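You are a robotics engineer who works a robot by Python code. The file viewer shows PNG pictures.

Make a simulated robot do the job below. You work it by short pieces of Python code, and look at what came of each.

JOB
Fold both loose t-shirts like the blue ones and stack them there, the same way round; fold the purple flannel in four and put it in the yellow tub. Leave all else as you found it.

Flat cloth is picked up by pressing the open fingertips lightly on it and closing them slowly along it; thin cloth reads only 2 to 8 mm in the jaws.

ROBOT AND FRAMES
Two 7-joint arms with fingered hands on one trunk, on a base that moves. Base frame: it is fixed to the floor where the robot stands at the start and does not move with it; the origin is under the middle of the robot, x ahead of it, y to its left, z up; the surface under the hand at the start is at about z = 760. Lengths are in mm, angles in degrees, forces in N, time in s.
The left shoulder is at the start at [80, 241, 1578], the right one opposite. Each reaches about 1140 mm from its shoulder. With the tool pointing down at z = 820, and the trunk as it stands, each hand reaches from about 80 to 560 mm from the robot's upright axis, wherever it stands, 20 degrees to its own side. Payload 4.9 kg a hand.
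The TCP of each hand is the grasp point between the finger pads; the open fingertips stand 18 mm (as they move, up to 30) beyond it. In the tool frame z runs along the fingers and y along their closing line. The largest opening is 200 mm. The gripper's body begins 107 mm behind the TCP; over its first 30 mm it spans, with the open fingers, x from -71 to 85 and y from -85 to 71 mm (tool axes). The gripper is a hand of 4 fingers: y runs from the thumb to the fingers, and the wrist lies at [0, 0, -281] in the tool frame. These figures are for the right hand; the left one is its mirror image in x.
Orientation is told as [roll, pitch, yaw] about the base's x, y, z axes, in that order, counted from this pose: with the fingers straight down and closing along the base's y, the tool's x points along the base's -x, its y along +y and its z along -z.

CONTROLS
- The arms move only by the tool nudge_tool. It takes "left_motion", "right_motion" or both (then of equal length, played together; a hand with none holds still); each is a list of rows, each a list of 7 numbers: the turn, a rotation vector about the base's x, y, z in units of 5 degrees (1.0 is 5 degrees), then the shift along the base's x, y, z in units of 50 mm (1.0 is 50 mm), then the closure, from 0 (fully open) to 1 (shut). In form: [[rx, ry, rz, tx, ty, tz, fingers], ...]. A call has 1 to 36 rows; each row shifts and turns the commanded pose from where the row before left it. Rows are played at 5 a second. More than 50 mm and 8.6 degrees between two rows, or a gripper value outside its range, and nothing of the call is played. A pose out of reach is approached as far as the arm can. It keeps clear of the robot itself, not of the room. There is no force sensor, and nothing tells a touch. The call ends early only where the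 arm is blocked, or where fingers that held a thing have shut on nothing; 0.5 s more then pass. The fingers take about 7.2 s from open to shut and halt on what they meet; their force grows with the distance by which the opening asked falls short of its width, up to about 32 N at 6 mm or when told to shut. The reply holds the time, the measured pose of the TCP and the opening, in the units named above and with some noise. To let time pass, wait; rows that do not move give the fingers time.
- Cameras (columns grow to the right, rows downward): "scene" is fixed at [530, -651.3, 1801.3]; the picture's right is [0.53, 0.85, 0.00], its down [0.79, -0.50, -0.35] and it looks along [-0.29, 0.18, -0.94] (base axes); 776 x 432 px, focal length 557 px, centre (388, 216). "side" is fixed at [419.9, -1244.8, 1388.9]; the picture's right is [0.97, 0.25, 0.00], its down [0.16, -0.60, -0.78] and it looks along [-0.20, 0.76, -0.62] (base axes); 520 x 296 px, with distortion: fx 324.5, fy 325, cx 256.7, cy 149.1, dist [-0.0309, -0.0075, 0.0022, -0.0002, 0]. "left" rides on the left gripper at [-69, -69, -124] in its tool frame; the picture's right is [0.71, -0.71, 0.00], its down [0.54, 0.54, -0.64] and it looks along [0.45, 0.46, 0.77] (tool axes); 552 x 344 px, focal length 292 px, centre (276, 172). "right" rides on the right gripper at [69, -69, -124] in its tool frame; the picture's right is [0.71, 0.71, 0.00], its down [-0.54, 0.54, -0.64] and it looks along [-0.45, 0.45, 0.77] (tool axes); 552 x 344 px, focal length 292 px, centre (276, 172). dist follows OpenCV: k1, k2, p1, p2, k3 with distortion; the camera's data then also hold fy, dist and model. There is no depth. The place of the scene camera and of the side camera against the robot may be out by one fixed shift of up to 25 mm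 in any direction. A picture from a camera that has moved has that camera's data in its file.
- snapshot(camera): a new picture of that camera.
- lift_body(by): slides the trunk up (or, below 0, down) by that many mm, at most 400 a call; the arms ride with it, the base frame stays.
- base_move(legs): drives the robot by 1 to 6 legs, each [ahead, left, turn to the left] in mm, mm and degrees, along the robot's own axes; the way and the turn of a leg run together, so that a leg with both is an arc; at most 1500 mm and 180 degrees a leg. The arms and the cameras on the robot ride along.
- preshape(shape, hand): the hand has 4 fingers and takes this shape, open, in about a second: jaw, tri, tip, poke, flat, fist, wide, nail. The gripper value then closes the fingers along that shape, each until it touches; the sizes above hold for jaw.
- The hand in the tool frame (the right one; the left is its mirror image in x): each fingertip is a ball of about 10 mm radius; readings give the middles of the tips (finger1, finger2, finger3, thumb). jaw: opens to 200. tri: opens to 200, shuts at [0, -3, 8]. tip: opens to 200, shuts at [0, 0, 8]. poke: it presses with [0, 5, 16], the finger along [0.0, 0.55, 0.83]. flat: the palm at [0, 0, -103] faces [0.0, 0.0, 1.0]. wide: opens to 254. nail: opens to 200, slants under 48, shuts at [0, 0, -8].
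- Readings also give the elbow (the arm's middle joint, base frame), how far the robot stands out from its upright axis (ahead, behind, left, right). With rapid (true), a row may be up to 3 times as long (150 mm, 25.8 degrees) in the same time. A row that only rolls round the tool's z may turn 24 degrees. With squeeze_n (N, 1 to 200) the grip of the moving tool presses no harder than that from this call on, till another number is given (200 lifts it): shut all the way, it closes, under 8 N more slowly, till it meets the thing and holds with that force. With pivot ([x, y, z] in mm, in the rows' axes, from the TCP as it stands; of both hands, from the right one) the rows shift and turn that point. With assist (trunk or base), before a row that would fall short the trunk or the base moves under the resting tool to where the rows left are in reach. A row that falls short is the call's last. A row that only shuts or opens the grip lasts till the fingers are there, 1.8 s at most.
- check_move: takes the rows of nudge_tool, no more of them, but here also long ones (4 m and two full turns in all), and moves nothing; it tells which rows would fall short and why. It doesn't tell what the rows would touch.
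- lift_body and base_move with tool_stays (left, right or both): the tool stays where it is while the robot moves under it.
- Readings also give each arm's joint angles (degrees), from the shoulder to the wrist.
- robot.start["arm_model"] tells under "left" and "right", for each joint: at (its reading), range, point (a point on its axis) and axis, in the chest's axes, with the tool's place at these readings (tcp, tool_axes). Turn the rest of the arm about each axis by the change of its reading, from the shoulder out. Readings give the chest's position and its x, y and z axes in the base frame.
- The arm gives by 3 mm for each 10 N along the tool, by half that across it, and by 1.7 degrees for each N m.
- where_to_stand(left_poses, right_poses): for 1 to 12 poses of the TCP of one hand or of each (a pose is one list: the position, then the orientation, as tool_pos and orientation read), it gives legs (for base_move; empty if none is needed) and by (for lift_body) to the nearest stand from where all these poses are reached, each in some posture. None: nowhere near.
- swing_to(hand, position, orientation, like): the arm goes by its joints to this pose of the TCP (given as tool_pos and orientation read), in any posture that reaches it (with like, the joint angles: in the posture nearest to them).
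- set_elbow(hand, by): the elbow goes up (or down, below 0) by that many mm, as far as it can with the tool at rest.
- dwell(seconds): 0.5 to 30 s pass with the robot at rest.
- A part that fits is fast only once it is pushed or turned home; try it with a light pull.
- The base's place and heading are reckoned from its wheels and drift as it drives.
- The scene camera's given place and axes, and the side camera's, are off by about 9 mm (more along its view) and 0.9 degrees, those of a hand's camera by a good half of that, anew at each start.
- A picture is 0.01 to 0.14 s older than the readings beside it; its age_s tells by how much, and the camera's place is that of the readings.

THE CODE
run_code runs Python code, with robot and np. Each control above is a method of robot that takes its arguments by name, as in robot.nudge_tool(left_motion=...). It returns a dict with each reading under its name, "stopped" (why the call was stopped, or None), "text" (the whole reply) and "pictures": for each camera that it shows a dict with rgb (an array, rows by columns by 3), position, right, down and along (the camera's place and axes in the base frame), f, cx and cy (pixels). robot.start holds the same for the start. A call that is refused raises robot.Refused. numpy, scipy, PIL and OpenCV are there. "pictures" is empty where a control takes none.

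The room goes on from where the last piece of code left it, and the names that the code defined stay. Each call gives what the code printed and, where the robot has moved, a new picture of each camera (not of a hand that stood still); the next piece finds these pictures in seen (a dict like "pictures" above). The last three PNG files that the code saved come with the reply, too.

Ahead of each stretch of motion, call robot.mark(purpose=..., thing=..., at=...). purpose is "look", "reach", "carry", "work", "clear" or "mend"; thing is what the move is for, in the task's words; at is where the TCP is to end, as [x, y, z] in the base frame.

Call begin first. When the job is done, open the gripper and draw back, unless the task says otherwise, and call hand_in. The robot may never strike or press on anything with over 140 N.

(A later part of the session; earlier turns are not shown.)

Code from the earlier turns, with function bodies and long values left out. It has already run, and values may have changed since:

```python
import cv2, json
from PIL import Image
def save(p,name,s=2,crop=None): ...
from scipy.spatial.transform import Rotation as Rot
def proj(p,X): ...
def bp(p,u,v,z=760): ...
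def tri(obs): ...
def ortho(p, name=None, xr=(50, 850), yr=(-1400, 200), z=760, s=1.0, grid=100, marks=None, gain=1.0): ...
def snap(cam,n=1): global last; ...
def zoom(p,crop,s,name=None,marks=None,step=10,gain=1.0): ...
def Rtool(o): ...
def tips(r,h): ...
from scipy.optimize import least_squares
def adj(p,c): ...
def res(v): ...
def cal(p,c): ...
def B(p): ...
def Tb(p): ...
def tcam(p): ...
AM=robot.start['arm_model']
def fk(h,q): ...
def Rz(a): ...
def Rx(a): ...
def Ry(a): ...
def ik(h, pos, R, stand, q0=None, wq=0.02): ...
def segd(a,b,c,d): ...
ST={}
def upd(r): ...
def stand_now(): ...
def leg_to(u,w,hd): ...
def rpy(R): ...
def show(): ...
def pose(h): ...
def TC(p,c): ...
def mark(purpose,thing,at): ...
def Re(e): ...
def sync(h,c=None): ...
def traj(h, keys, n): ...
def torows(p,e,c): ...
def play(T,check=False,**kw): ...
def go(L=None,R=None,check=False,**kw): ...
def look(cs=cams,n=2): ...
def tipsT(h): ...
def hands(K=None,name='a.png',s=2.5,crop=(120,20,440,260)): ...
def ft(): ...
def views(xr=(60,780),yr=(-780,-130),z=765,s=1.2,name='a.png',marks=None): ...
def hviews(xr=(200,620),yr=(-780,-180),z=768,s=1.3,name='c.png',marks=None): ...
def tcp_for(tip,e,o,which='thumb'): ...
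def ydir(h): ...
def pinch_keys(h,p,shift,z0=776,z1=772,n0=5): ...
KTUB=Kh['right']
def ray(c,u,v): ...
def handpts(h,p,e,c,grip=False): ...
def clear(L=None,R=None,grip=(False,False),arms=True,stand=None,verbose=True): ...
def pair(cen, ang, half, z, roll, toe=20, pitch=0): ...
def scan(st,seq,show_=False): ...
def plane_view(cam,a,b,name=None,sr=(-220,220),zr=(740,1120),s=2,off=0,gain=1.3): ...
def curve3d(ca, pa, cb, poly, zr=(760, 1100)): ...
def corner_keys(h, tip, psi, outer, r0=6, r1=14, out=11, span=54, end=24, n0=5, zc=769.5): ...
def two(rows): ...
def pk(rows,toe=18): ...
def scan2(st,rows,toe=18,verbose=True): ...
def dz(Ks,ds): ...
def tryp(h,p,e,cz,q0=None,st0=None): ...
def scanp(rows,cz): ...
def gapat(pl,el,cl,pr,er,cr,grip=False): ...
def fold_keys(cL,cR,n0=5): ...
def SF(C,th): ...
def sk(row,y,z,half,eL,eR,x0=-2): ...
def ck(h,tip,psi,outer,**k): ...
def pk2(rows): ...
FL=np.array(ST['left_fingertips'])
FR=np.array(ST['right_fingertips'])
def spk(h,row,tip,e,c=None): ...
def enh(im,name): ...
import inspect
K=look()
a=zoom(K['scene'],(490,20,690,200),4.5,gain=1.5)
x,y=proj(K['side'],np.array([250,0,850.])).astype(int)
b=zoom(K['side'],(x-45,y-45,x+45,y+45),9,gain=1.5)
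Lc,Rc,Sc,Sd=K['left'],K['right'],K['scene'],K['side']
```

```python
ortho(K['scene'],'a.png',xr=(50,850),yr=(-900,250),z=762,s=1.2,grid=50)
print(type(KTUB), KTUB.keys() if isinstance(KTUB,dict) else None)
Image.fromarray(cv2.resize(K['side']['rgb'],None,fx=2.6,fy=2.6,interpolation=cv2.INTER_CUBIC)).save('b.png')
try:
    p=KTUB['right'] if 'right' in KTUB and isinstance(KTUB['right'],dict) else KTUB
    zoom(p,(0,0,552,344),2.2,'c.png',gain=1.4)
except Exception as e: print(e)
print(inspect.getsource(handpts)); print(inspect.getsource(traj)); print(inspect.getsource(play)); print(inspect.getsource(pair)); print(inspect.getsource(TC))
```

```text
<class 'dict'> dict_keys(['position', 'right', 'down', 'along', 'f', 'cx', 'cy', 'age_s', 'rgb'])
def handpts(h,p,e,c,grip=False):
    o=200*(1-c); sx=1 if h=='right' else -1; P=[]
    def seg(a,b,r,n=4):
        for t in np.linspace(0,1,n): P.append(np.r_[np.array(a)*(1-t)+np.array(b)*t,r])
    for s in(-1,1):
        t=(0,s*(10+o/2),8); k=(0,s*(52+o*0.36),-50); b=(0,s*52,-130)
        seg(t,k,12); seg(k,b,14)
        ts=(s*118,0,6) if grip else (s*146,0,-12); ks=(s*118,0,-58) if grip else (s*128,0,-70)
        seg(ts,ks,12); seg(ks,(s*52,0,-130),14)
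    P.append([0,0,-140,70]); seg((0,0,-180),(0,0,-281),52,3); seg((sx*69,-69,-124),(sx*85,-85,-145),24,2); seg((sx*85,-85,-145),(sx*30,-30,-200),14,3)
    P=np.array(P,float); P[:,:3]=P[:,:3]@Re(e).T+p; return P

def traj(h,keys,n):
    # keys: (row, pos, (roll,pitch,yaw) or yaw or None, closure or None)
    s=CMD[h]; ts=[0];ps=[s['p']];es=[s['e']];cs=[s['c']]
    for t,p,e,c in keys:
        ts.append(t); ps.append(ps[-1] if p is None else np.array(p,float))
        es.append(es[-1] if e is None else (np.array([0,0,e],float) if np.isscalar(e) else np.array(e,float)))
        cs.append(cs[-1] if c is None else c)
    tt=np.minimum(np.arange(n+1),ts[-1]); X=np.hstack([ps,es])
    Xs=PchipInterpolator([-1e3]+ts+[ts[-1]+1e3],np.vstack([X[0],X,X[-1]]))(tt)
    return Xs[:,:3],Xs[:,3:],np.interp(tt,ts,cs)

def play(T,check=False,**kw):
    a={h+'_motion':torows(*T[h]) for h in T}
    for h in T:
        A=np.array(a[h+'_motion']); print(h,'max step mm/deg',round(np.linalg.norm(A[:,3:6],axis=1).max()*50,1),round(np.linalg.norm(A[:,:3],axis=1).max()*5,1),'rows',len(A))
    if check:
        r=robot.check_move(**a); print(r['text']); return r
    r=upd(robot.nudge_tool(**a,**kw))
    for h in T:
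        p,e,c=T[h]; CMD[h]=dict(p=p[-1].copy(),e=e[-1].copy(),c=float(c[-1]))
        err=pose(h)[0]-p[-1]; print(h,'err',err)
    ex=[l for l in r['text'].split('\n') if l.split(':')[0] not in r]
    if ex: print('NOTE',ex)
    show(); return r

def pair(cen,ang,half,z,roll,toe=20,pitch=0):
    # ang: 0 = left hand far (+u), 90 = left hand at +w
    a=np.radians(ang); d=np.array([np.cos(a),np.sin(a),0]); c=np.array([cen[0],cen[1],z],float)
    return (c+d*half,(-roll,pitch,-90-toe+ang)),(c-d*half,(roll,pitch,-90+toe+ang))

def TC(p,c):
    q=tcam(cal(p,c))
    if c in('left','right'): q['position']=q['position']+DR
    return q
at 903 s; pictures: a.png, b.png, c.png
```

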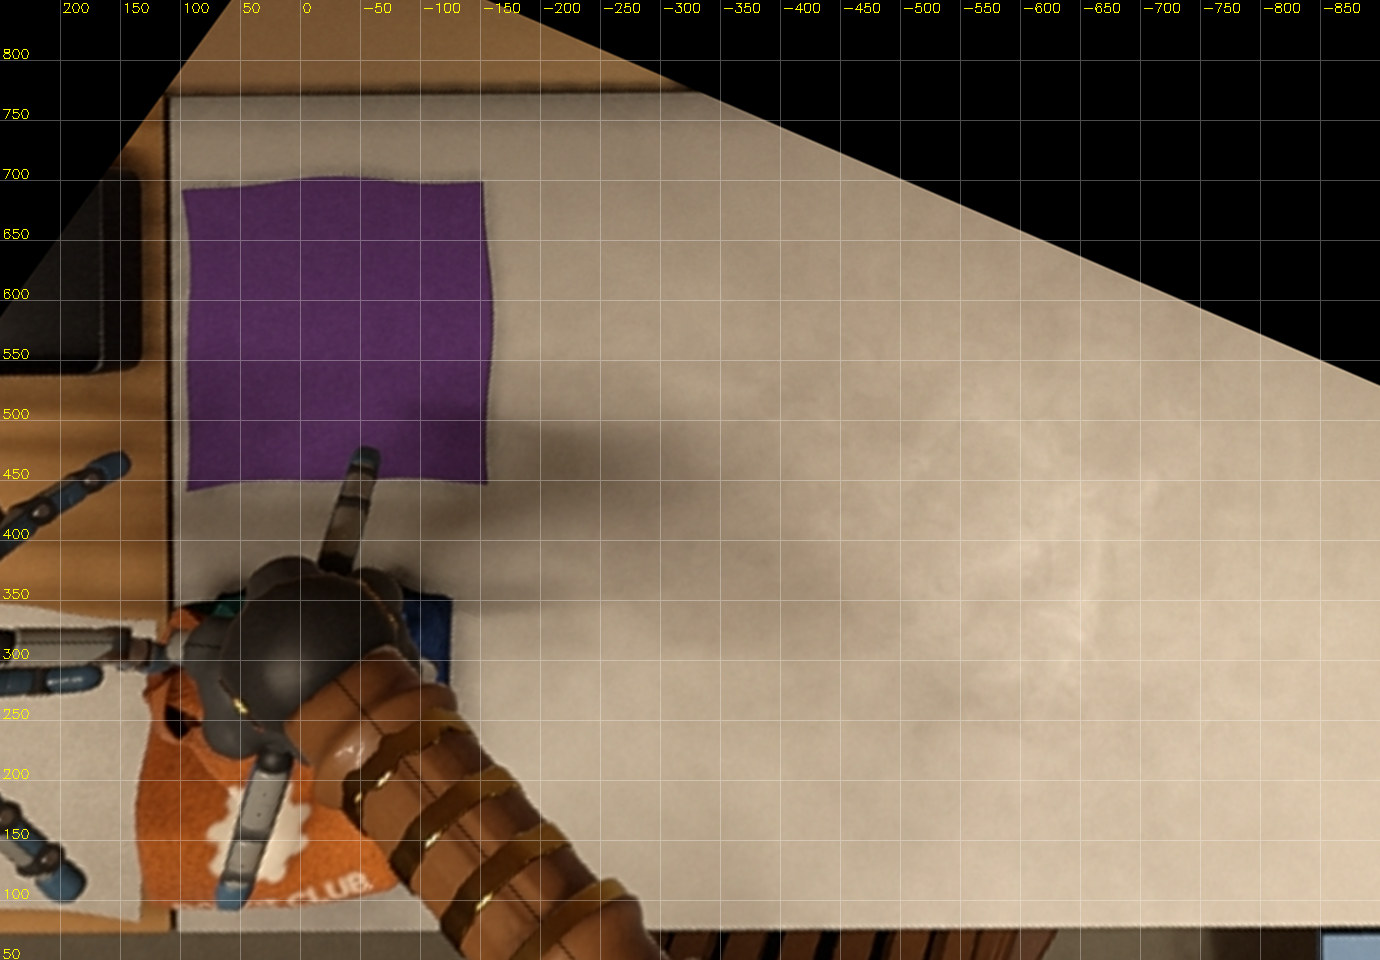

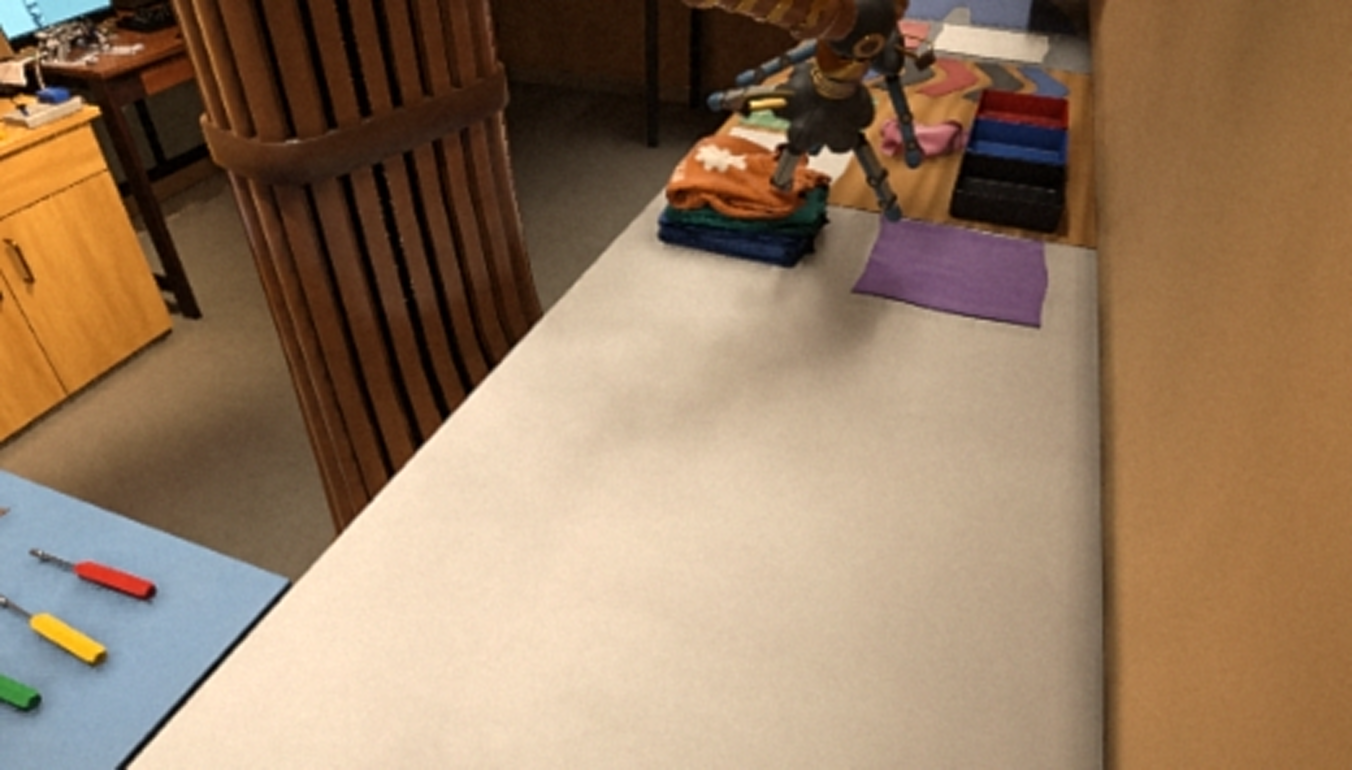

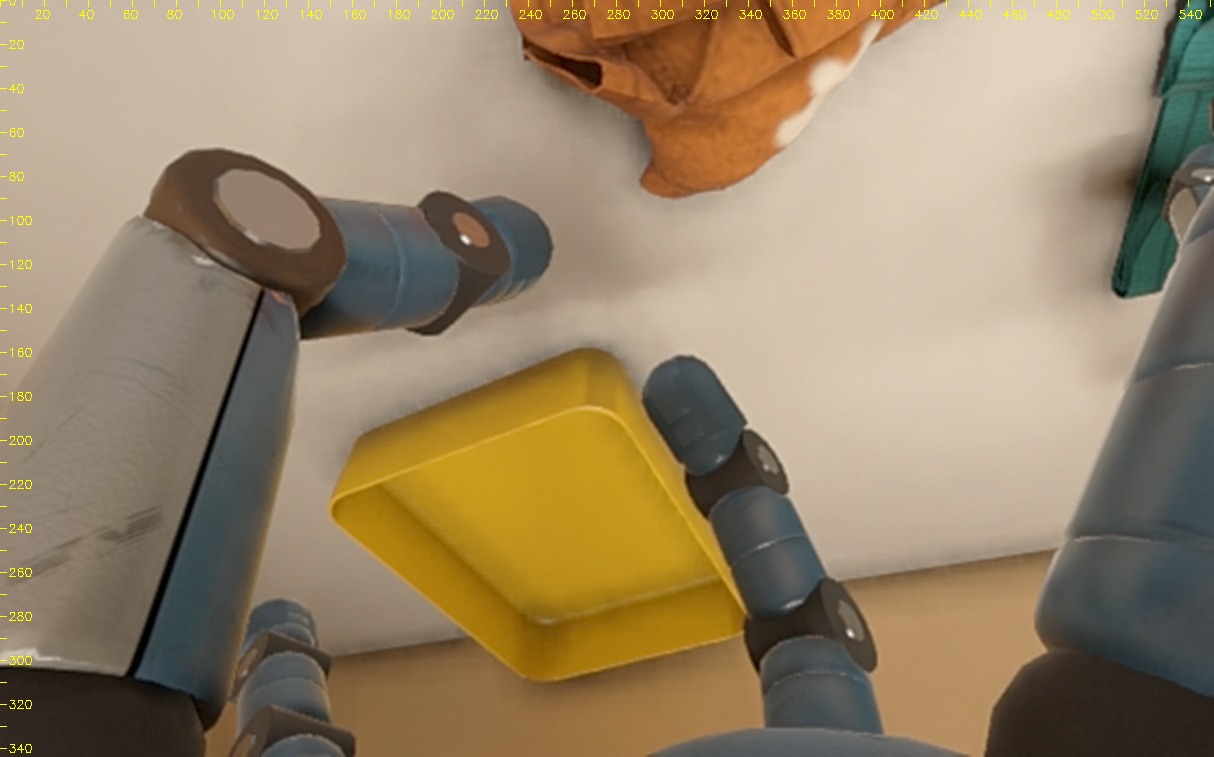

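```python
p=KTUB; print(p['position'])
for n,(x,y) in {'b nl':(268,158),'b nr':(162,198),'floor fr':(247,283)}.items(): print(n,bp(p,x,y,761).round())
for z in (815,825,835): print(z,[bp(p,x,y,z)[:2].round() for x,y in[(273,183),(148,230),(243,313),(342,287)]])
ortho(p,'a.png',xr=(350,850),yr=(-1400,-900),z=825,s=1.6,grid=50)
for cz in (1690,1550,1400):
    for e in[(0,0,0),(0,10,0),(0,0,-90),(0,0,90),(-15,0,-90)]: print(e,tryp('left',(570,-130,780),e,cz))
for cz in (1550,1400):
    for e in[(0,0,0),(0,0,-90),(-15,0,0),(-15,-15,0),(0,15,0),(0,-15,0)]: print(e,tryp('right',(560,-1130,800),e,cz))
print(Re((0,15,0))[:,2],Re((15,0,0))[:,2])
```

```text
[ 229.6 -964.7 1083.6]
b nl [  464. -1037.   761.]
b nr [  497. -1218.   761.]
floor fr [  772. -1171.   761.]
815 [array([  464., -1030.]), array([  505., -1227.]), array([  789., -1181.]), array([ 739., -976.])]
825 [array([  455., -1027.]), array([  495., -1217.]), array([  768., -1173.]), array([ 720., -976.])]
835 [array([  446., -1025.]), array([  485., -1208.]), array([  747., -1165.]), array([ 701., -976.])]
(0, 0, 0) l (570, -130, 780) cz1690 err 8 q [-106  -24   90   60   27  -62  108] elb [ 218  -37 1282]
(0, 10, 0) l (570, -130, 780) cz1690 err 36 q [-106  -25   90   61   31  -67  107] elb [ 222  -29 1286]
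(0, 0, -90) l (570, -130, 780) cz1690 err 8 q [-106  -24   90   60   27  -62   18] elb [ 218  -36 1282]
(0, 0, 90) l (570, -130, 780) cz1690 err 0 q [-25  17  68  58 -18 -65 161] elb [ 227 -237 1268]
(-15, 0, -90) l (570, -130, 780) cz1690 err 50 q [-106  -26   90   61   33  -69   16] elb [ 224  -26 1288]
(0, 0, 0) l (570, -130, 780) cz1550 err 0 q [-92 -25  84  85  25 -84 110] elb [ 183   -5 1144]
(0, 10, 0) l (570, -130, 780) cz1550 err 0 q [-106  -33   89   77   37  -88  114] elb [ 247   13 1173]
(0, 0, -90) l (570, -130, 780) cz1550 err 0 q [-99 -41  71  85  40 -74  36] elb [ 239   74 1205]
(0, 0, 90) l (570, -130, 780) cz1550 err 0 q [-44  11  74  85 -10 -88 165] elb [ 171 -230 1113]
(-15, 0, -90) l (570, -130, 780) cz1550 err 14 q [-106  -33   90   76   39  -89   23] elb [ 248   14 1173]
(0, 0, 0) l (570, -130, 780) cz1400 err 0 q [ -91  -30   88  105   31 -102  116] elb [ 191   31 1012]
(0, 10, 0) l (570, -130, 780) cz1400 err 0 q [-102  -37   92   97   42 -105  120] elb [ 245   49 1041]
(0, 0, -90) l (570, -130, 780) cz1400 err 0 q [-96 -48  75 105  46 -89  41] elb [ 240  120 1094]
(0, 0, 90) l (570, -130, 780) cz1400 err 0 q [ -43   13   72  105  -13 -109  162] elb [ 183 -248  968]
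(-15, 0, -90) l (570, -130, 780) cz1400 err 0 q [-106  -47   86   92   55 -101   36] elb [ 290   84 1090]
(0, 0, 0) r (560, -1130, 800) cz1550 err 29 q [  24   52    6   11   -5  -58 -130] elb [ 257 -879 1312]
(0, 0, -90) r (560, -1130, 800) cz1550 err 29 q [ 24  52   8  11  -7 -58 -40] elb [ 256 -879 1311]
(-15, 0, 0) r (560, -1130, 800) cz1550 err 7 q [  23   51  -24   11    5  -53 -115] elb [ 269 -853 1302]
(-15, -15, 0) r (560, -1130, 800) cz1550 err 0 q [  46   41  -60   42   27  -52 -105] elb [ 149 -890 1230]
(0, 15, 0) r (560, -1130, 800) cz1550 err 64 q [  21   53    6   11  -14  -65 -124] elb [ 271 -866 1317]
(0, -15, 0) r (560, -1130, 800) cz1550 err 1 q [  33   52  -46   12   53  -50 -135] elb [ 233 -893 1300]
(0, 0, 0) r (560, -1130, 800) cz1400 err 0 q [  41   55  -53   39   42  -83 -115] elb [ 204 -934 1165]
(0, 0, -90) r (560, -1130, 800) cz1400 err 0 q [ 38  52 -42  39  32 -85 -28] elb [ 210 -919 1154]
(-15, 0, 0) r (560, -1130, 800) cz1400 err 0 q [  45   49  -60   55   27  -83 -104] elb [ 170 -926 1126]
(-15, -15, 0) r (560, -1130, 800) cz1400 err 0 q [  54   39  -55   69   21  -75 -106] elb [ 104 -904 1069]
(0, 15, 0) r (560, -1130, 800) cz1400 err 19 q [  23   63  -10   11    1  -82 -124] elb [ 299 -884 1234]
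(0, -15, 0) r (560, -1130, 800) cz1400 err 0 q [  48   42  -40   58   33  -80 -120] elb [ 135 -911 1090]
[-0.3  0.  -1. ] [ 0.   0.3 -1. ]
at 903 s; pictures: a.png
```

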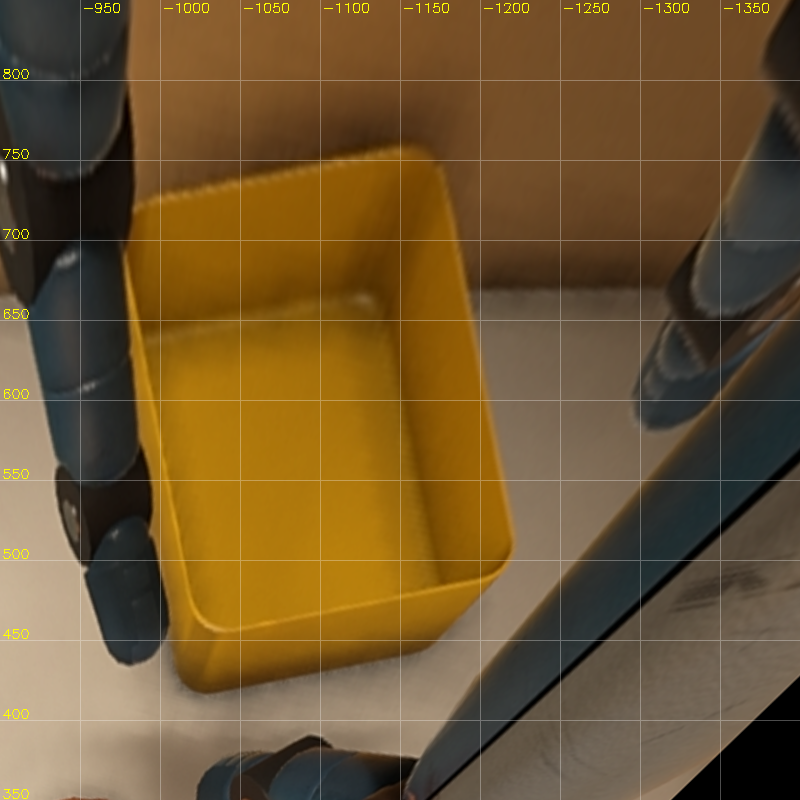

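```python
def tipk(row,tip,e,c=None): return (row,np.array(tip,float)-Re(e)@np.array([0,0,8.]),e,c)
e1=(-10,14,3)
L=[tipk(3,(312,50,915),(-15,18,6),0.80),tipk(7,(256,37,900),e1,0.9),tipk(10,(256,36,875),e1,0.9),tipk(13,(292,37,867),e1),tipk(17,(335,39,855),e1),tipk(21,(378,41,845),e1),tipk(25,(420,38,885),(-8,14,-5),0.85)]
R=[(4,(360,-170,930),(22,16,-12),0.78),(14,(450,-460,960),(8,4,-50),0.83),(20,(500,-560,970),(0,0,-68),0.83)]
o=clear(L,R)
T=traj('left',L,25)
for i in range(0,26,2):
    P=handpts('left',T[0][i],T[1][i],T[2][i]); print(i,T[0][i].round(),T[1][i].round(), P[8,:3].round(),P[24,:3].round())
```

```text
gap [ 30  39  60  89 118 126 142 169 197 219 242 259 277 295 309 324 339 353 367 377 381 383 381 374 368 366]
zmin 817.0 851.0
ikerr 0.0 0.0 L j6 -97.0 -85.0 j7 86.0 89.0 R j6 -94.0 -59.0 j7 -40.0 -8.0
0 [341.  58. 908.] [-19.  22.   9.] [478.  84. 864.] [211.  41. 973.]
2 [326.  55. 919.] [-17.  20.   7.] [466.  76. 881.] [193.  42. 978.]
4 [299.  49. 921.] [-13.  17.   5.] [442.  64. 890.] [163.  40. 974.]
6 [265.  41. 913.] [-11.  14.   3.] [409.  51. 888.] [126.  35. 961.]
8 [258.  38. 900.] [-10.  14.   3.] [402.  48. 876.] [119.  33. 947.]
10 [258.  37. 883.] [-10.  14.   3.] [402.  47. 859.] [119.  32. 929.]
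12 [279.  38. 877.] [-10.  14.   3.] [424.  48. 853.] [141.  33. 924.]
14 [305.  39. 872.] [-10.  14.   3.] [449.  49. 848.] [166.  34. 918.]
16 [326.  40. 866.] [-10.  14.   3.] [470.  50. 842.] [187.  35. 912.]
18 [348.  41. 860.] [-10.  14.   3.] [492.  51. 836.] [209.  36. 906.]
20 [369.  42. 854.] [-10.  14.   3.] [513.  52. 830.] [230.  37. 900.]
22 [392.  42. 859.] [-10.  14.   2.] [537.  48. 835.] [254.  40. 906.]
24 [417.  39. 886.] [-8. 14. -4.] [562.  32. 863.] [279.  50. 933.]
at 903 s; pictures: none, as the robot has not moved
```

```python
mark('work','orange t-shirt',(420,38,893))
r=go(L,R)
K=look()
zoom(K['left'],(100,0,552,344),2.4,'a.png',gain=1.5)
ortho(K['scene'],'b.png',xr=(80,480),yr=(-220,160),z=850,s=2.4,grid=50,gain=1.4)
zoom(K['side'],(245,25,335,115),9,'c.png',gain=1.5)
```

```text
left max step mm/deg 19.6 3.0 rows 25
right max step mm/deg 33.8 4.7 rows 25
left err [-0.4  0.6 -0.1]
right err [-1.5  0.1 -0.3]
left T [421.6  39.5 892.6] rpy [-8.  13.8 -4.8] w 30.0 q [-68. -30.  77.  82.  36. -91.  85.] elb [  96.   45. 1296.]
right T [ 498.5 -559.9  969.7] rpy [ -0.1  -0.1 -67.7] w 35.6 q [  7.  13. -36.  84.   8. -94.  -8.] elb [  93. -663. 1262.]
t 908.0 stand [ -54.3 -382.2  -14.9 1690.2] stopped None
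at 908 s; pictures: scene, right, left, side, a.png, b.png, c.png
```

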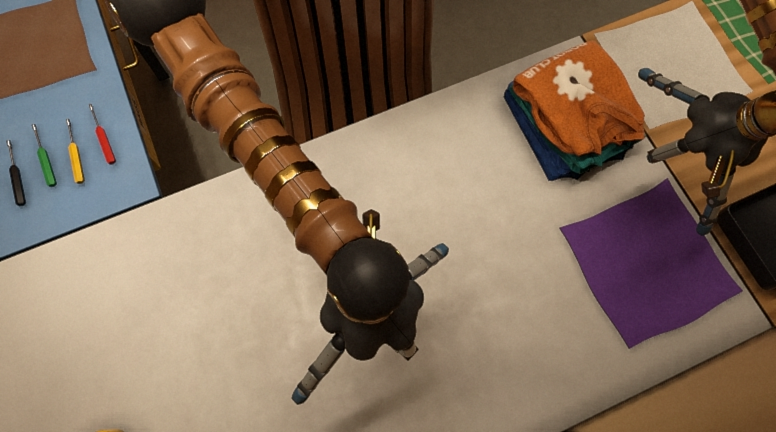

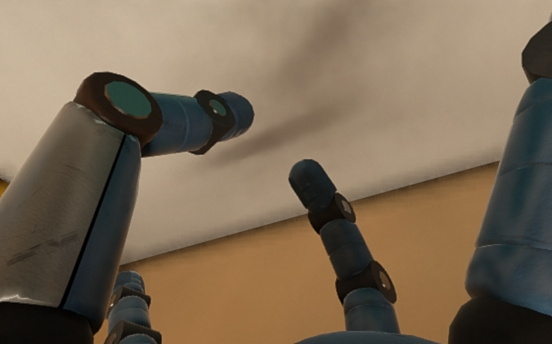

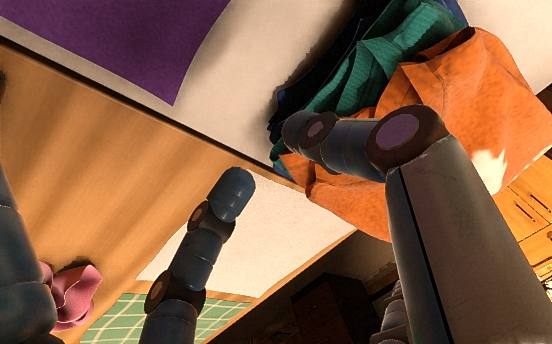

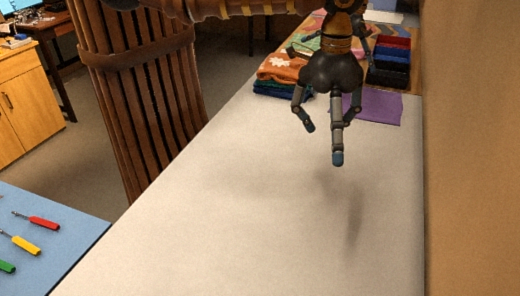

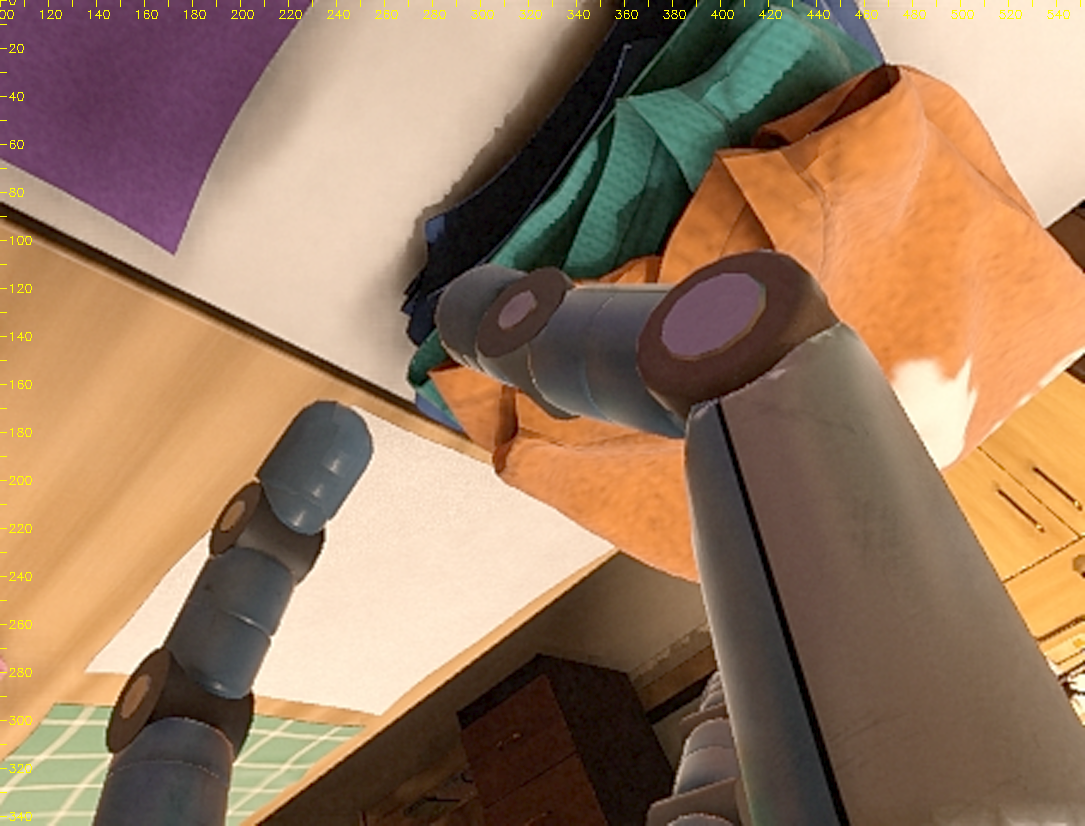

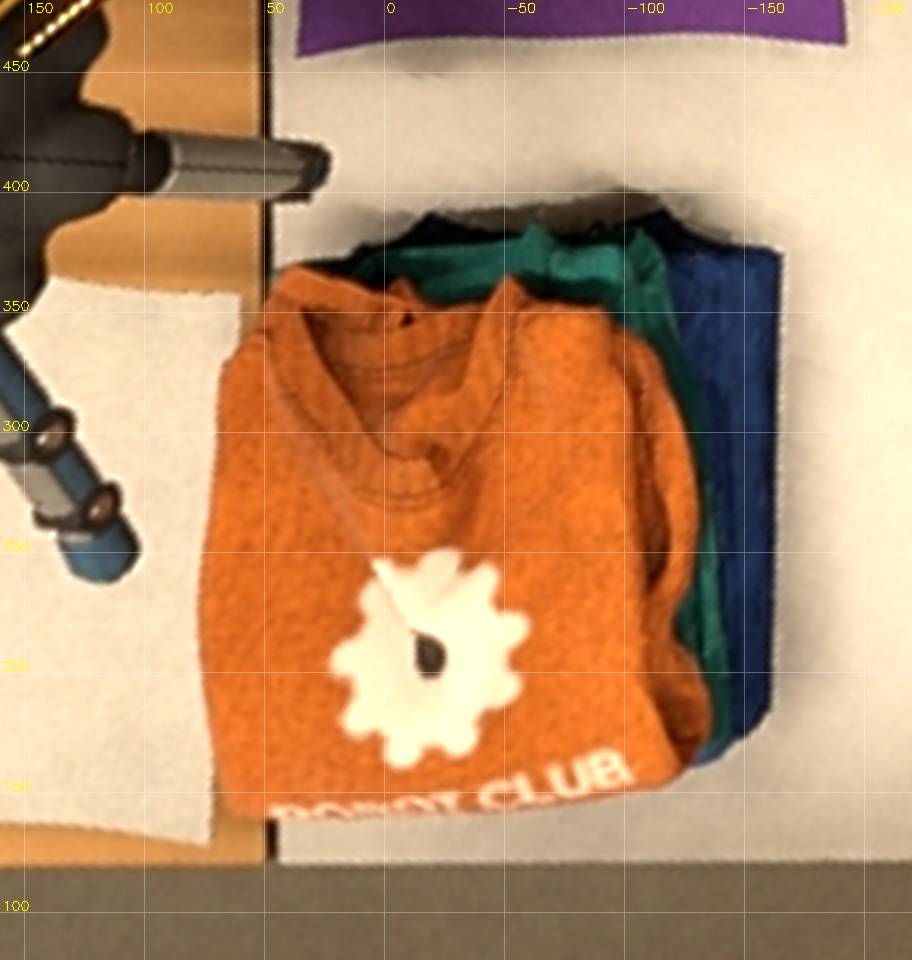

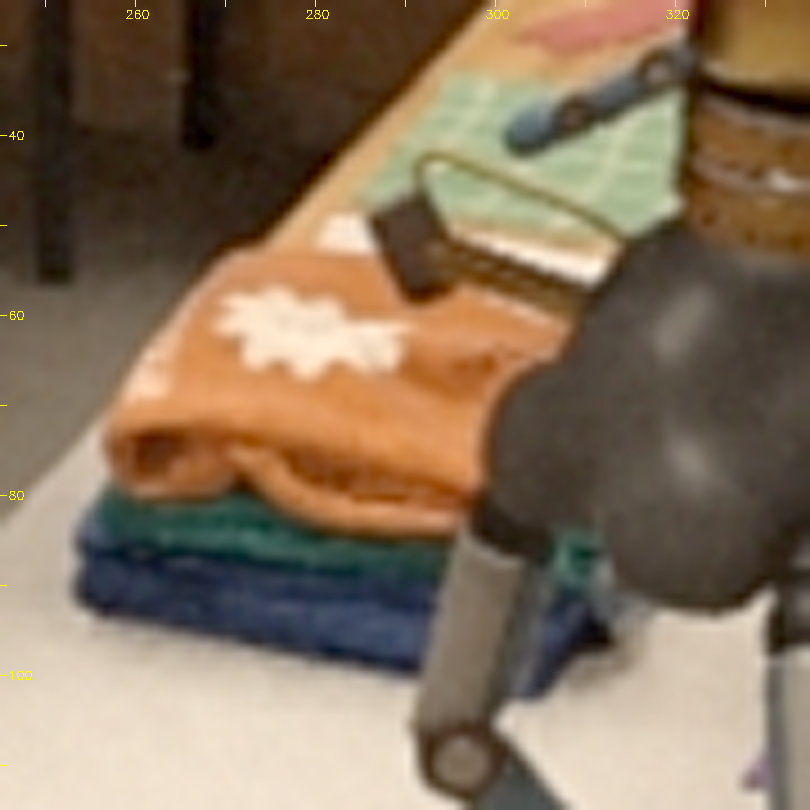

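```python
def chk(seq,cz,grip=True,cl=1.0):
    s=list(stand_now()); s[3]=cz; q={h:np.array(ST[h+'_joint angles'],float) for h in('left','right')}
    for l,r_ in seq:
        t=''; H={}
        for h,k in(('left',l),('right',r_)):
            q[h],er,pts=ik(h,np.array(k[0],float),Re(k[1]),s,q[h]); t+=f"{h[0]} {er:3.0f} {q[h].round().astype(int)} "
            A=[np.r_[pts[1]*(1-x)+pts[2]*x,55] for x in np.linspace(0,1,8)]+[np.r_[pts[0]*(1-x)+pts[1]*x,60] for x in np.linspace(0.2,1,6)]
            H[h]=np.vstack([handpts(h,np.array(k[0],float),k[1],cl,grip),A])
        a,b=H['left'],H['right']; D=np.linalg.norm(a[:,None,:3]-b[None,:,:3],axis=2)-a[:,None,3]-b[None,:,3]
        print(t,'gap',D.min().round())
for cz in (1550,):
    print('right->left')
    for psi in (20,-20):
        chk([(((565,-450,778),(8,0,psi)),((358,-450,778),(8,0,psi))),(((565,-350,885),(0,0,psi)),((358,-350,885),(0,0,psi))),(((565,-240,800),(-18,0,psi)),((358,-240,800),(-18,0,psi)))],cz)
    print('far->near')
    chk([(((558,-320,778),(-8,0,-68)),((558,-527,778),(-8,0,-68))),(((455,-320,885),(0,0,-68)),((455,-527,885),(0,0,-68))),(((350,-320,800),(18,0,-68)),((350,-527,800),(18,0,-68)))],cz)
print(Re((18,0,-90))[:,2],Re((18,0,0))[:,2])
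```

```text
right->left
l   0 [-52  24  53  67 -25 -87 129] r   0 [  2  -3 -35  92   6 -90 -92]  gap -24.0
l   0 [ -54   12   57   96  -10 -102  121] r   0 [ -11    6  -43   99    4 -104  -70]  gap -56.0
l   0 [-47  -2  62  92  19 -85 110] r   0 [-40  25 -45  64   5 -96 -45]  gap -77.0
l   0 [-55  19  51  71 -23 -85  93] r   0 [  1  -7 -33  95   3 -84 -53]  gap -18.0
l   0 [ -53   11   55   96  -10 -102   81] r   0 [ -13    6  -41   99    4 -104  -30]  gap -55.0
l   0 [-36  13  64  83   4 -98  59] r   0 [-44  30 -38  55  15 -97 -11]  gap -95.0
far->near
l   0 [-42  14  53  78  -7 -94  27] r   0 [ -9  30 -33  51  16 -86  -1]  gap 14.0
l   0 [ -47   -9   36  112    5 -104   50] r   0 [  -1    7  -30   97    4 -103   -6]  gap 13.0
l   0 [-51 -26  12 113 -12 -83  79] r   0 [ -2 -19 -19 107  -1 -72 -18]  gap -5.0
[ 0.3  0.  -1. ] [ 0.   0.3 -1. ]
at 908 s; pictures: none, as the robot has not moved
```

```python
L=[(8,(510,-20,950),(-3,6,-45),0.63),(18,(572,-92,990),(0,0,-90),0.36)]
R=[(18,(570,-745,1005),(0,0,-68),0.83)]
o=clear(L,R)
if o[:,1].min()>8 and o[:,4:6].max()<2:
    mark('reach','purple flannel',(572,-92,800))
    r=go(L,R)
    r=upd(robot.lift_body(by=-190)); sync('left'); sync('right'); show()
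    K=look()
    print(tipsT('left'))
    zoom(K['left'],(0,0,552,344),2,'a.png',gain=1.5)
```

```text
gap [366 363 357 348 340 334 330 331 336 342 350 358 362 357 355 353 352 352 352]
zmin 857.0 950.0
ikerr 0.0 0.0 L j6 -91.0 -81.0 j7 34.0 85.0 R j6 -95.0 -94.0 j7 -23.0 -7.0
left max step mm/deg 20.1 6.9 rows 18
right max step mm/deg 16.7 0.0 rows 18
left err [-1.4 -0.1 -0.5]
right err [-0.9 -0.2 -0.3]
left T [570.6 -92.1 989.5] rpy [  0.    0.  -89.8] w 127.2 q [-94. -45.  72.  95.  43. -81.  35.] elb [ 219.  109. 1366.]
right T [ 569.1 -745.2 1004.7] rpy [ -0.1  -0.1 -67.7] w 35.6 q [ 16.  24. -30.  74.  11. -95. -24.] elb [ 151. -726. 1294.]
t 912.0 stand [ -54.3 -382.2  -14.9 1689.8] stopped None
left T [570.4 -91.8 800.4] rpy [  0.    0.  -89.8] w 127.2 q [-94. -46.  72.  95.  43. -81.  35.] elb [ 221.  111. 1178.]
right T [ 568.2 -744.7  814.7] rpy [ -0.1  -0.1 -67.7] w 35.6 q [ 17.  24. -31.  74.  12. -94. -24.] elb [ 151. -729. 1105.]
t 914.8 stand [ -54.3 -382.2  -14.9 1500.1] stopped None
[[ 570.6 -237.8  814. ]
 [ 643.6  -92.3  792. ]
 [ 570.4   52.4  811. ]
 [ 495.8  -91.4  792.3]]
at 915 s; pictures: scene, right, left, side, a.png
```

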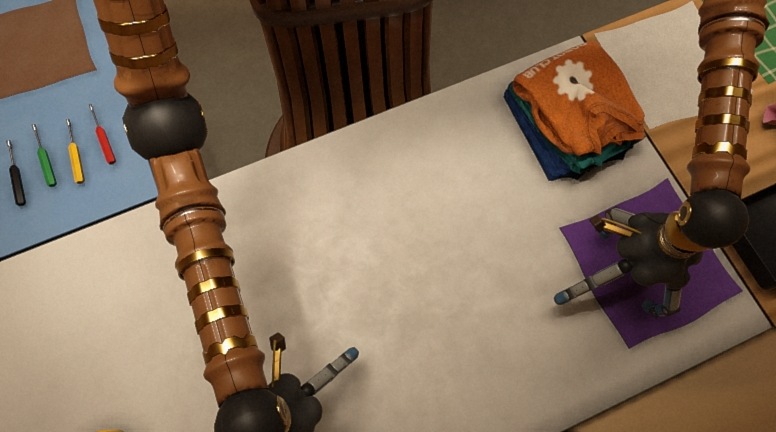

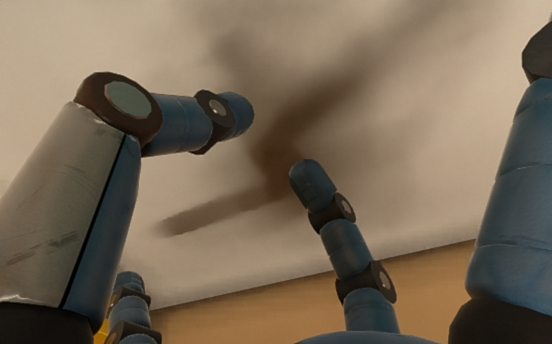

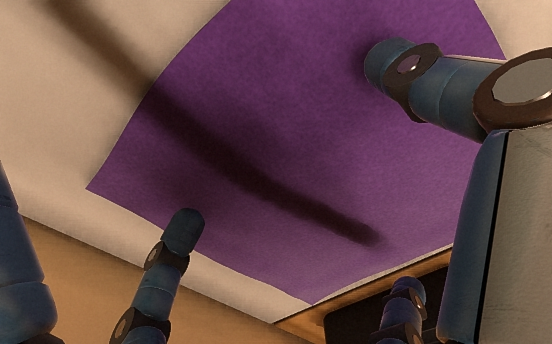

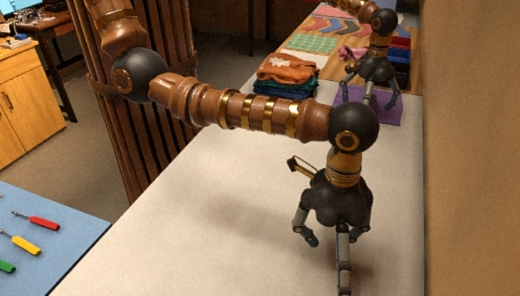

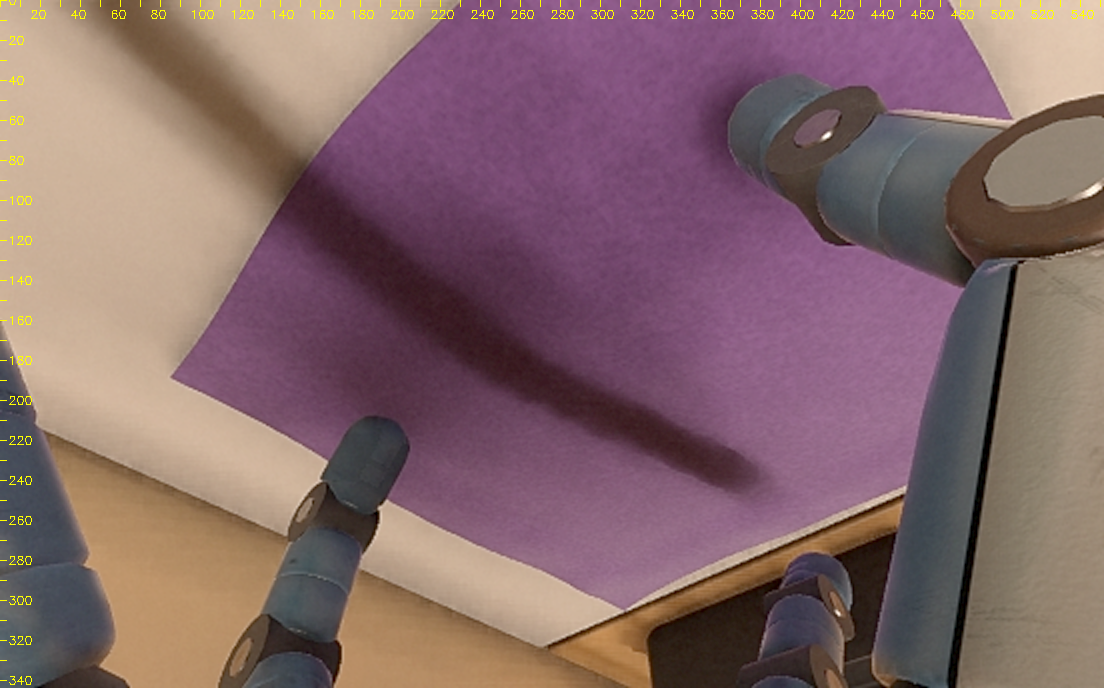

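```python
L=[(3,(571,-92,780),None,None),(4,(571,-93,778),None,None),(11,(560,-215,778),None,None),(17,(518,-365,778),None,None),(24,(458,-480,778),None,None)]
o=clear(L,None)
if o[:,1].min()>8 and o[:,4:6].max()<2:
    mark('work','purple flannel',(458,-480,778))
    r=go(L)
    K=look()
    print(tipsT('left'))
    ortho(K['scene'],'a.png',xr=(150,750),yr=(-800,0),z=763,s=1.4,grid=50,gain=1.3)
```

```text
gap [353 353 353 354 353 348 336 319 298 276 253 232 209 183 155 128 103  81  61  41  26  21  23  28  31]
zmin 758.0 795.0
ikerr 10.5 0.0 L j6 -95.0 -78.0 j7 23.0 46.0 R j6 -94.0 -94.0 j7 -23.0 -23.0
at 915 s; pictures: none, as the robot has not moved
```

```python
print(o[:,4].round(1))
r=go(L,check=True)
T=traj('left',L,24); q=np.array(ST['left_joint angles'],float)
for i in range(0,25,2):
    q,er,pts=ik('left',T[0][i],Re(T[1][i]),stand_now(),q); print(i,round(er,1),q.round(),pts[1].round())
```

```text
[ 0.   0.   0.   0.   0.   0.   0.   0.   0.   0.   0.   0.   0.   0.   0.   0.8  4.4  7.2  9.1 10.5  0.   0.   0.   0.   0. ]
left max step mm/deg 28.3 0.0 rows 24
left hand would fall short: row 14, 15, 16, 17, 18, 19, 20, 22 (row 14: joint 1 at its end (1 is at the shoulder); short by 3.0 mm and 0.0 degrees; another posture of the arm reaches the last pose; with assist the robot looks for a place from which the rows are in reach)
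left fingertips at the last pose, as now bent (base frame): [[371.0, -687.0, 790.0], [462.0, -552.0, 769.0], [409.0, -400.0, 788.0], [317.0, -533.0, 769.0]]
0 0.0 [-93. -46.  72.  95.  43. -81.  35.] [ 222.  112. 1178.]
2 0.0 [-94. -45.  71.  93.  43. -79.  34.] [ 223.  107. 1174.]
4 0.0 [-94. -45.  71.  92.  43. -78.  34.] [ 224.  104. 1172.]
6 0.0 [-95. -44.  71.  92.  42. -79.  35.] [ 227.   97. 1168.]
8 0.0 [-98. -42.  72.  93.  40. -80.  39.] [ 236.   81. 1159.]
10 0.0 [-101.  -40.   72.   94.   38.  -82.   43.] [ 247.   60. 1149.]
12 0.0 [-105.  -38.   73.   94.   36.  -83.   46.] [ 257.   38. 1140.]
14 0.0 [-106.  -25.   81.   94.   25.  -90.   41.] [ 219.  -33. 1093.]
16 4.4 [-106.  -10.   90.   95.   10.  -95.   32.] [ 164. -126. 1060.]
18 9.1 [-106.   -4.   90.   96.    4.  -95.   32.] [ 141. -165. 1054.]
20 0.0 [-89.  10.  80.  94.  -9. -95.  23.] [ 108. -260. 1060.]
22 0.0 [-92.  11.  80.  93. -11. -95.  27.] [ 100. -271. 1062.]
24 0.0 [-93.  11.  79.  93. -11. -95.  29.] [  97. -276. 1063.]
at 915 s; pictures: scene, side
```

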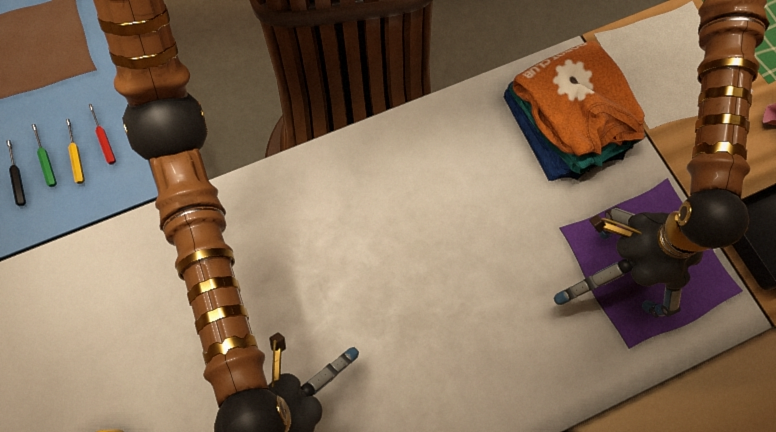

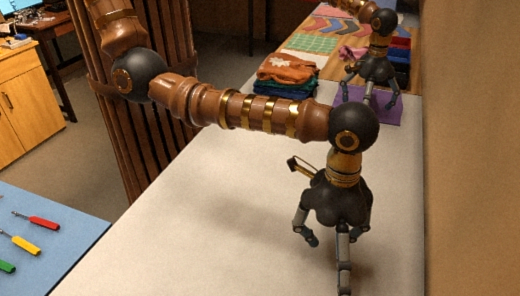

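```python
def selfmotion(h,pos,R,stand,q0,j,vals):
    Rb=Rz(stand[2]); c=np.array([stand[0],stand[1],stand[3]])+Rb@np.array([7,-3,0]); p=Rb.T@(np.array(pos)-c); Rc=Rb.T@R
    lo,hi=np.array(AM[h]['range']).T; q=np.array(q0,float)
    for v in vals:
        def f(x):
            t,Rt,_,_=fk(h,x); return np.r_[t-p,np.degrees(Rot.from_matrix(Rt@Rc.T).as_rotvec())*4,(x[j]-v)*2,0.01*(x-q)]
        s=least_squares(f,np.clip(q,lo+1.1,hi-1.1),bounds=(lo+1,hi-1)); q=s.x; pts=fk(h,q)[2]@Rb.T+c
        print(v,round(np.linalg.norm(s.fun[:6]),1),q.round().astype(int),pts[3].round())
q=np.array(ST['left_joint angles'],float)
selfmotion('left',(571,-92,800),Re((0,0,-90)),stand_now(),q,0,range(-95,0,10))
```

```text
-95 0.0 [-95 -49  69  95  46 -78  37] [ 237.  125. 1196.]
-85 1.8 [-86 -22  90  95  22 -94  13] [ 160.  -16. 1085.]
-75 12.5 [-79 -15  90  97  15 -95   6] [ 138.  -59. 1068.]
-65 21.1 [-64   2  90  99  -2 -95 -11] [ 132. -177. 1053.]
-55 11.0 [-51  16  90  97 -16 -95 -26] [ 177. -269. 1071.]
-45 0.4 [-45  22  90  95 -23 -94 -32] [ 211. -299. 1087.]
-35 0.0 [-35  10  67  95  -9 -98 -18] [ 176. -216. 1062.]
-25 0.0 [-25   7  54  95  -6 -99 -15] [ 170. -196. 1059.]
-15 0.0 [-15   6  43  95  -4 -99 -13] [ 167. -185. 1058.]
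-5 0.0 [ -5   5  32  95  -3 -99 -12] [ 165. -177. 1058.]
at 915 s; pictures: none, as the robot has not moved
```

```python
L=[(3,(571,-92,780),None,None),(4,(570,-93,778),None,None),(9,(535,-150,778),None,None),(16,(520,-305,778),None,None),(20,(480,-390,778),None,None),(25,(445,-480,778),None,None)]
o=clear(L,None); print(o[:,4].round(1))
r=go(L,check=True)
```

```text
gap [353 353 353 354 353 348 337 323 308 293 276 256 233 209 185 161 139 118  97  79  64  49  39  38  41  44]
zmin 758.0 795.0
ikerr 0.0 0.0 L j6 -97.0 -78.0 j7 33.0 50.0 R j6 -94.0 -94.0 j7 -23.0 -23.0
[0. 0. 0. 0. 0. 0. 0. 0. 0. 0. 0. 0. 0. 0. 0. 0. 0. 0. 0. 0. 0. 0. 0. 0. 0. 0.]
left max step mm/deg 25.6 0.0 rows 25
every row is in reach
left fingertips at the last pose, as now bent (base frame): [[358.0, -685.0, 790.0], [450.0, -550.0, 769.0], [396.0, -398.0, 788.0], [304.0, -531.0, 769.0]]
at 915 s; pictures: scene, side
```

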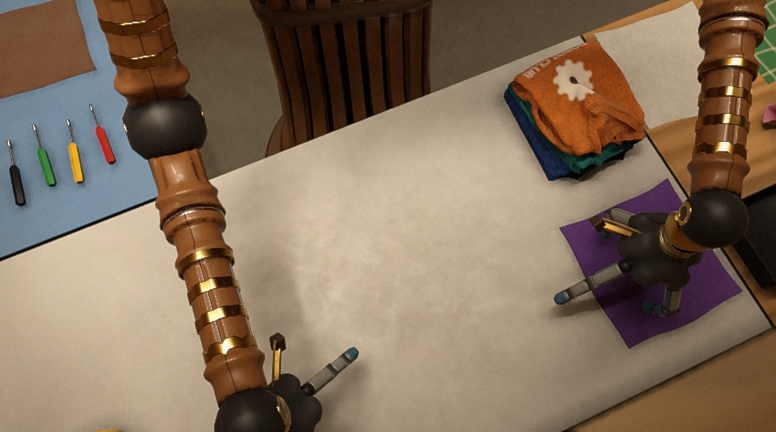

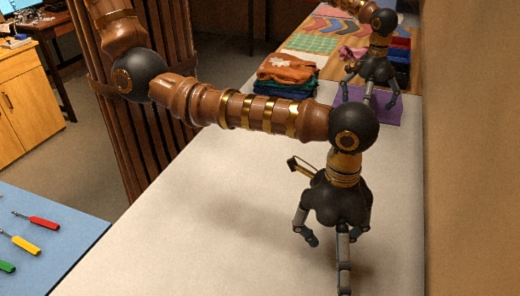

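```python
mark('work','purple flannel',(445,-480,778))
r=go(L)
K=look()
print(tipsT('left'))
ortho(K['scene'],'a.png',xr=(150,750),yr=(-800,0),z=763,s=1.4,grid=50,gain=1.3)
```

```text
left max step mm/deg 25.6 0.0 rows 25
left err [ 0.9 -0.8  3. ]
left T [ 445.9 -480.8  781. ] rpy [  0.1   0.2 -89.7] w 128.4 q [-90.   7.  70.  94.  -7. -96.  34.] elb [ 103. -247. 1058.]
right T [ 568.1 -746.2  814.8] rpy [  0.   -0.1 -67.7] w 35.6 q [ 17.  24. -31.  74.  12. -94. -24.] elb [ 152. -729. 1105.]
t 920.4 stand [ -54.3 -382.2  -14.9 1499.7] stopped None
[[ 446.4 -626.8  794.1]
 [ 519.1 -481.1  772.7]
 [ 445.6 -336.6  792.1]
 [ 371.6 -480.8  772.7]]
at 920 s; pictures: scene, left, side, a.png
```

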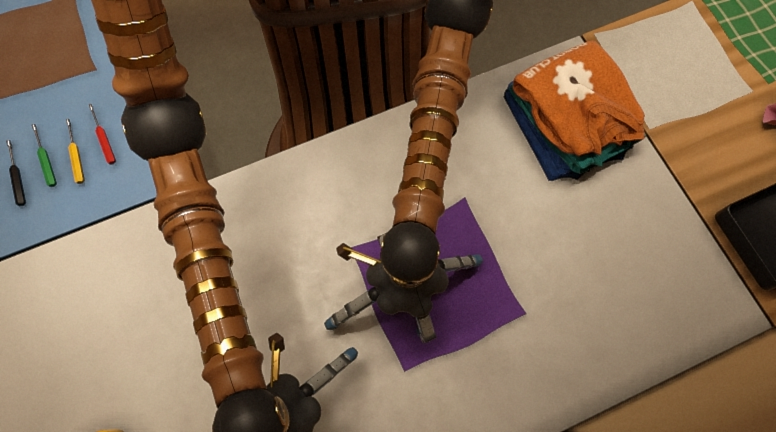

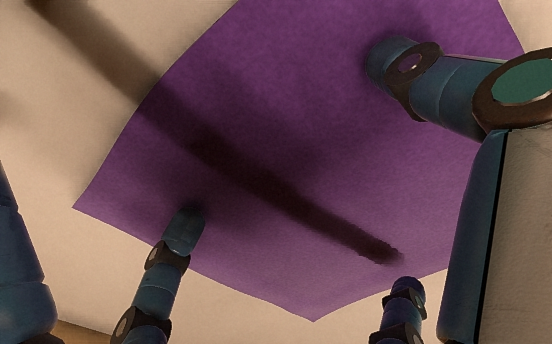

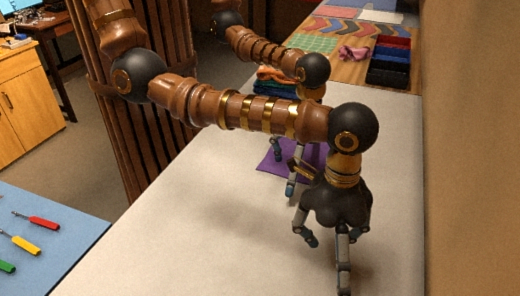

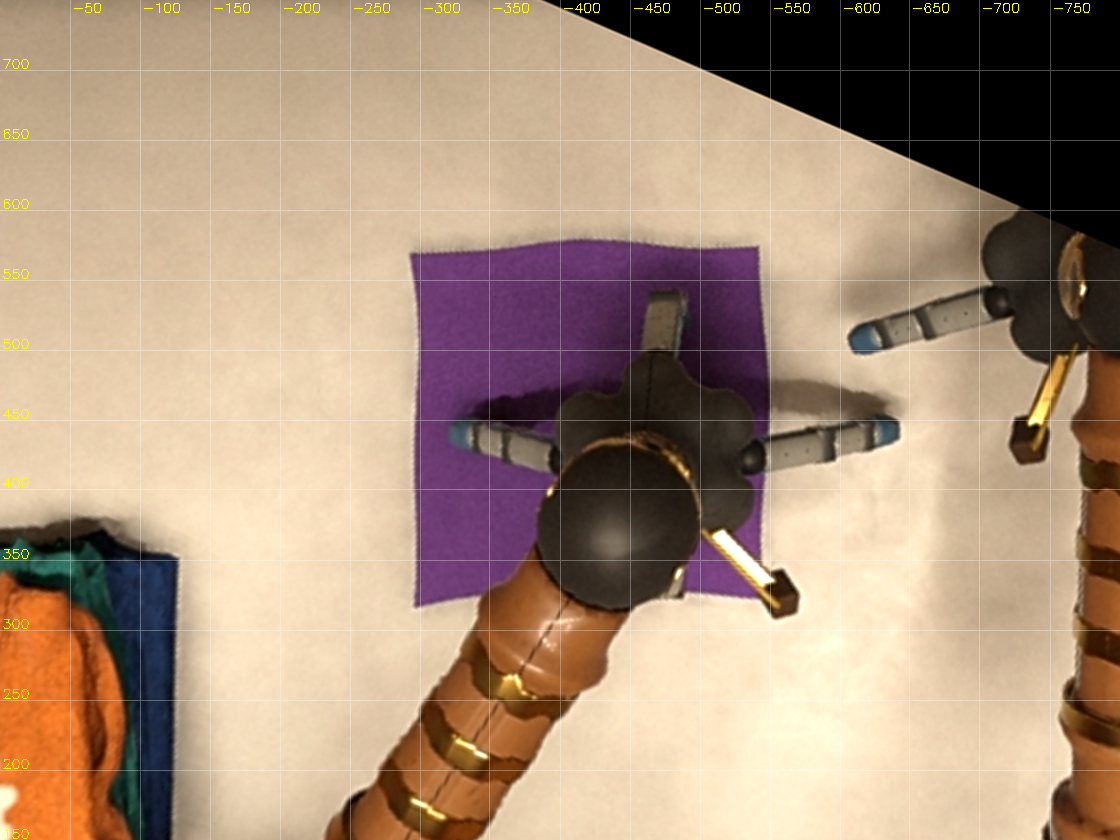

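```python
kl=corner_keys('left',(569,-303),-68,'f2'); kr=corner_keys('right',(574.5,-515),-68,'f2')
print(kl[0],kr[0])
L=[(3,(452,-468,808),None,0.44),(9,(515,-370,825),(-3,0,-76),0.6),(17,kl[0][1]+[0,0,38],kl[0][2],kl[0][3])]
R=[(4,(568,-735,818),None,None),(17,kr[0][1]+[0,0,38],kr[0][2],kr[0][3])]
o=clear(L,R)
r=go(L,R,check=True)
```

```text
(5, array([ 555.1, -308.6,  780.8]), (-6, 0, -68), 0.83) (5, array([ 560.6, -520.6,  780.8]), (-6, 0, -68), 0.83)
gap [44 43 40 37 28 12 -3 -5  8 18 24 27 34 33 24 17 13 12]
zmin 758.0 795.0
ikerr 0.0 0.0 L j6 -104.0 -96.0 j7 21.0 36.0 R j6 -99.0 -94.0 j7 -23.0 0.0
left max step mm/deg 24.3 3.2 rows 17
right max step mm/deg 23.8 0.7 rows 17
every row is in reach
left fingertips at the last pose, as now bent (base frame): [[546.0, -527.0, 831.0], [579.0, -368.0, 802.0], [475.0, -246.0, 829.0], [437.0, -404.0, 817.0]]
right fingertips at the last pose, as now bent (base frame): [[453.0, -456.0, 830.0], [512.0, -590.0, 808.0], [524.0, -737.0, 832.0], [459.0, -603.0, 813.0]]
at 920 s; pictures: scene, side
```

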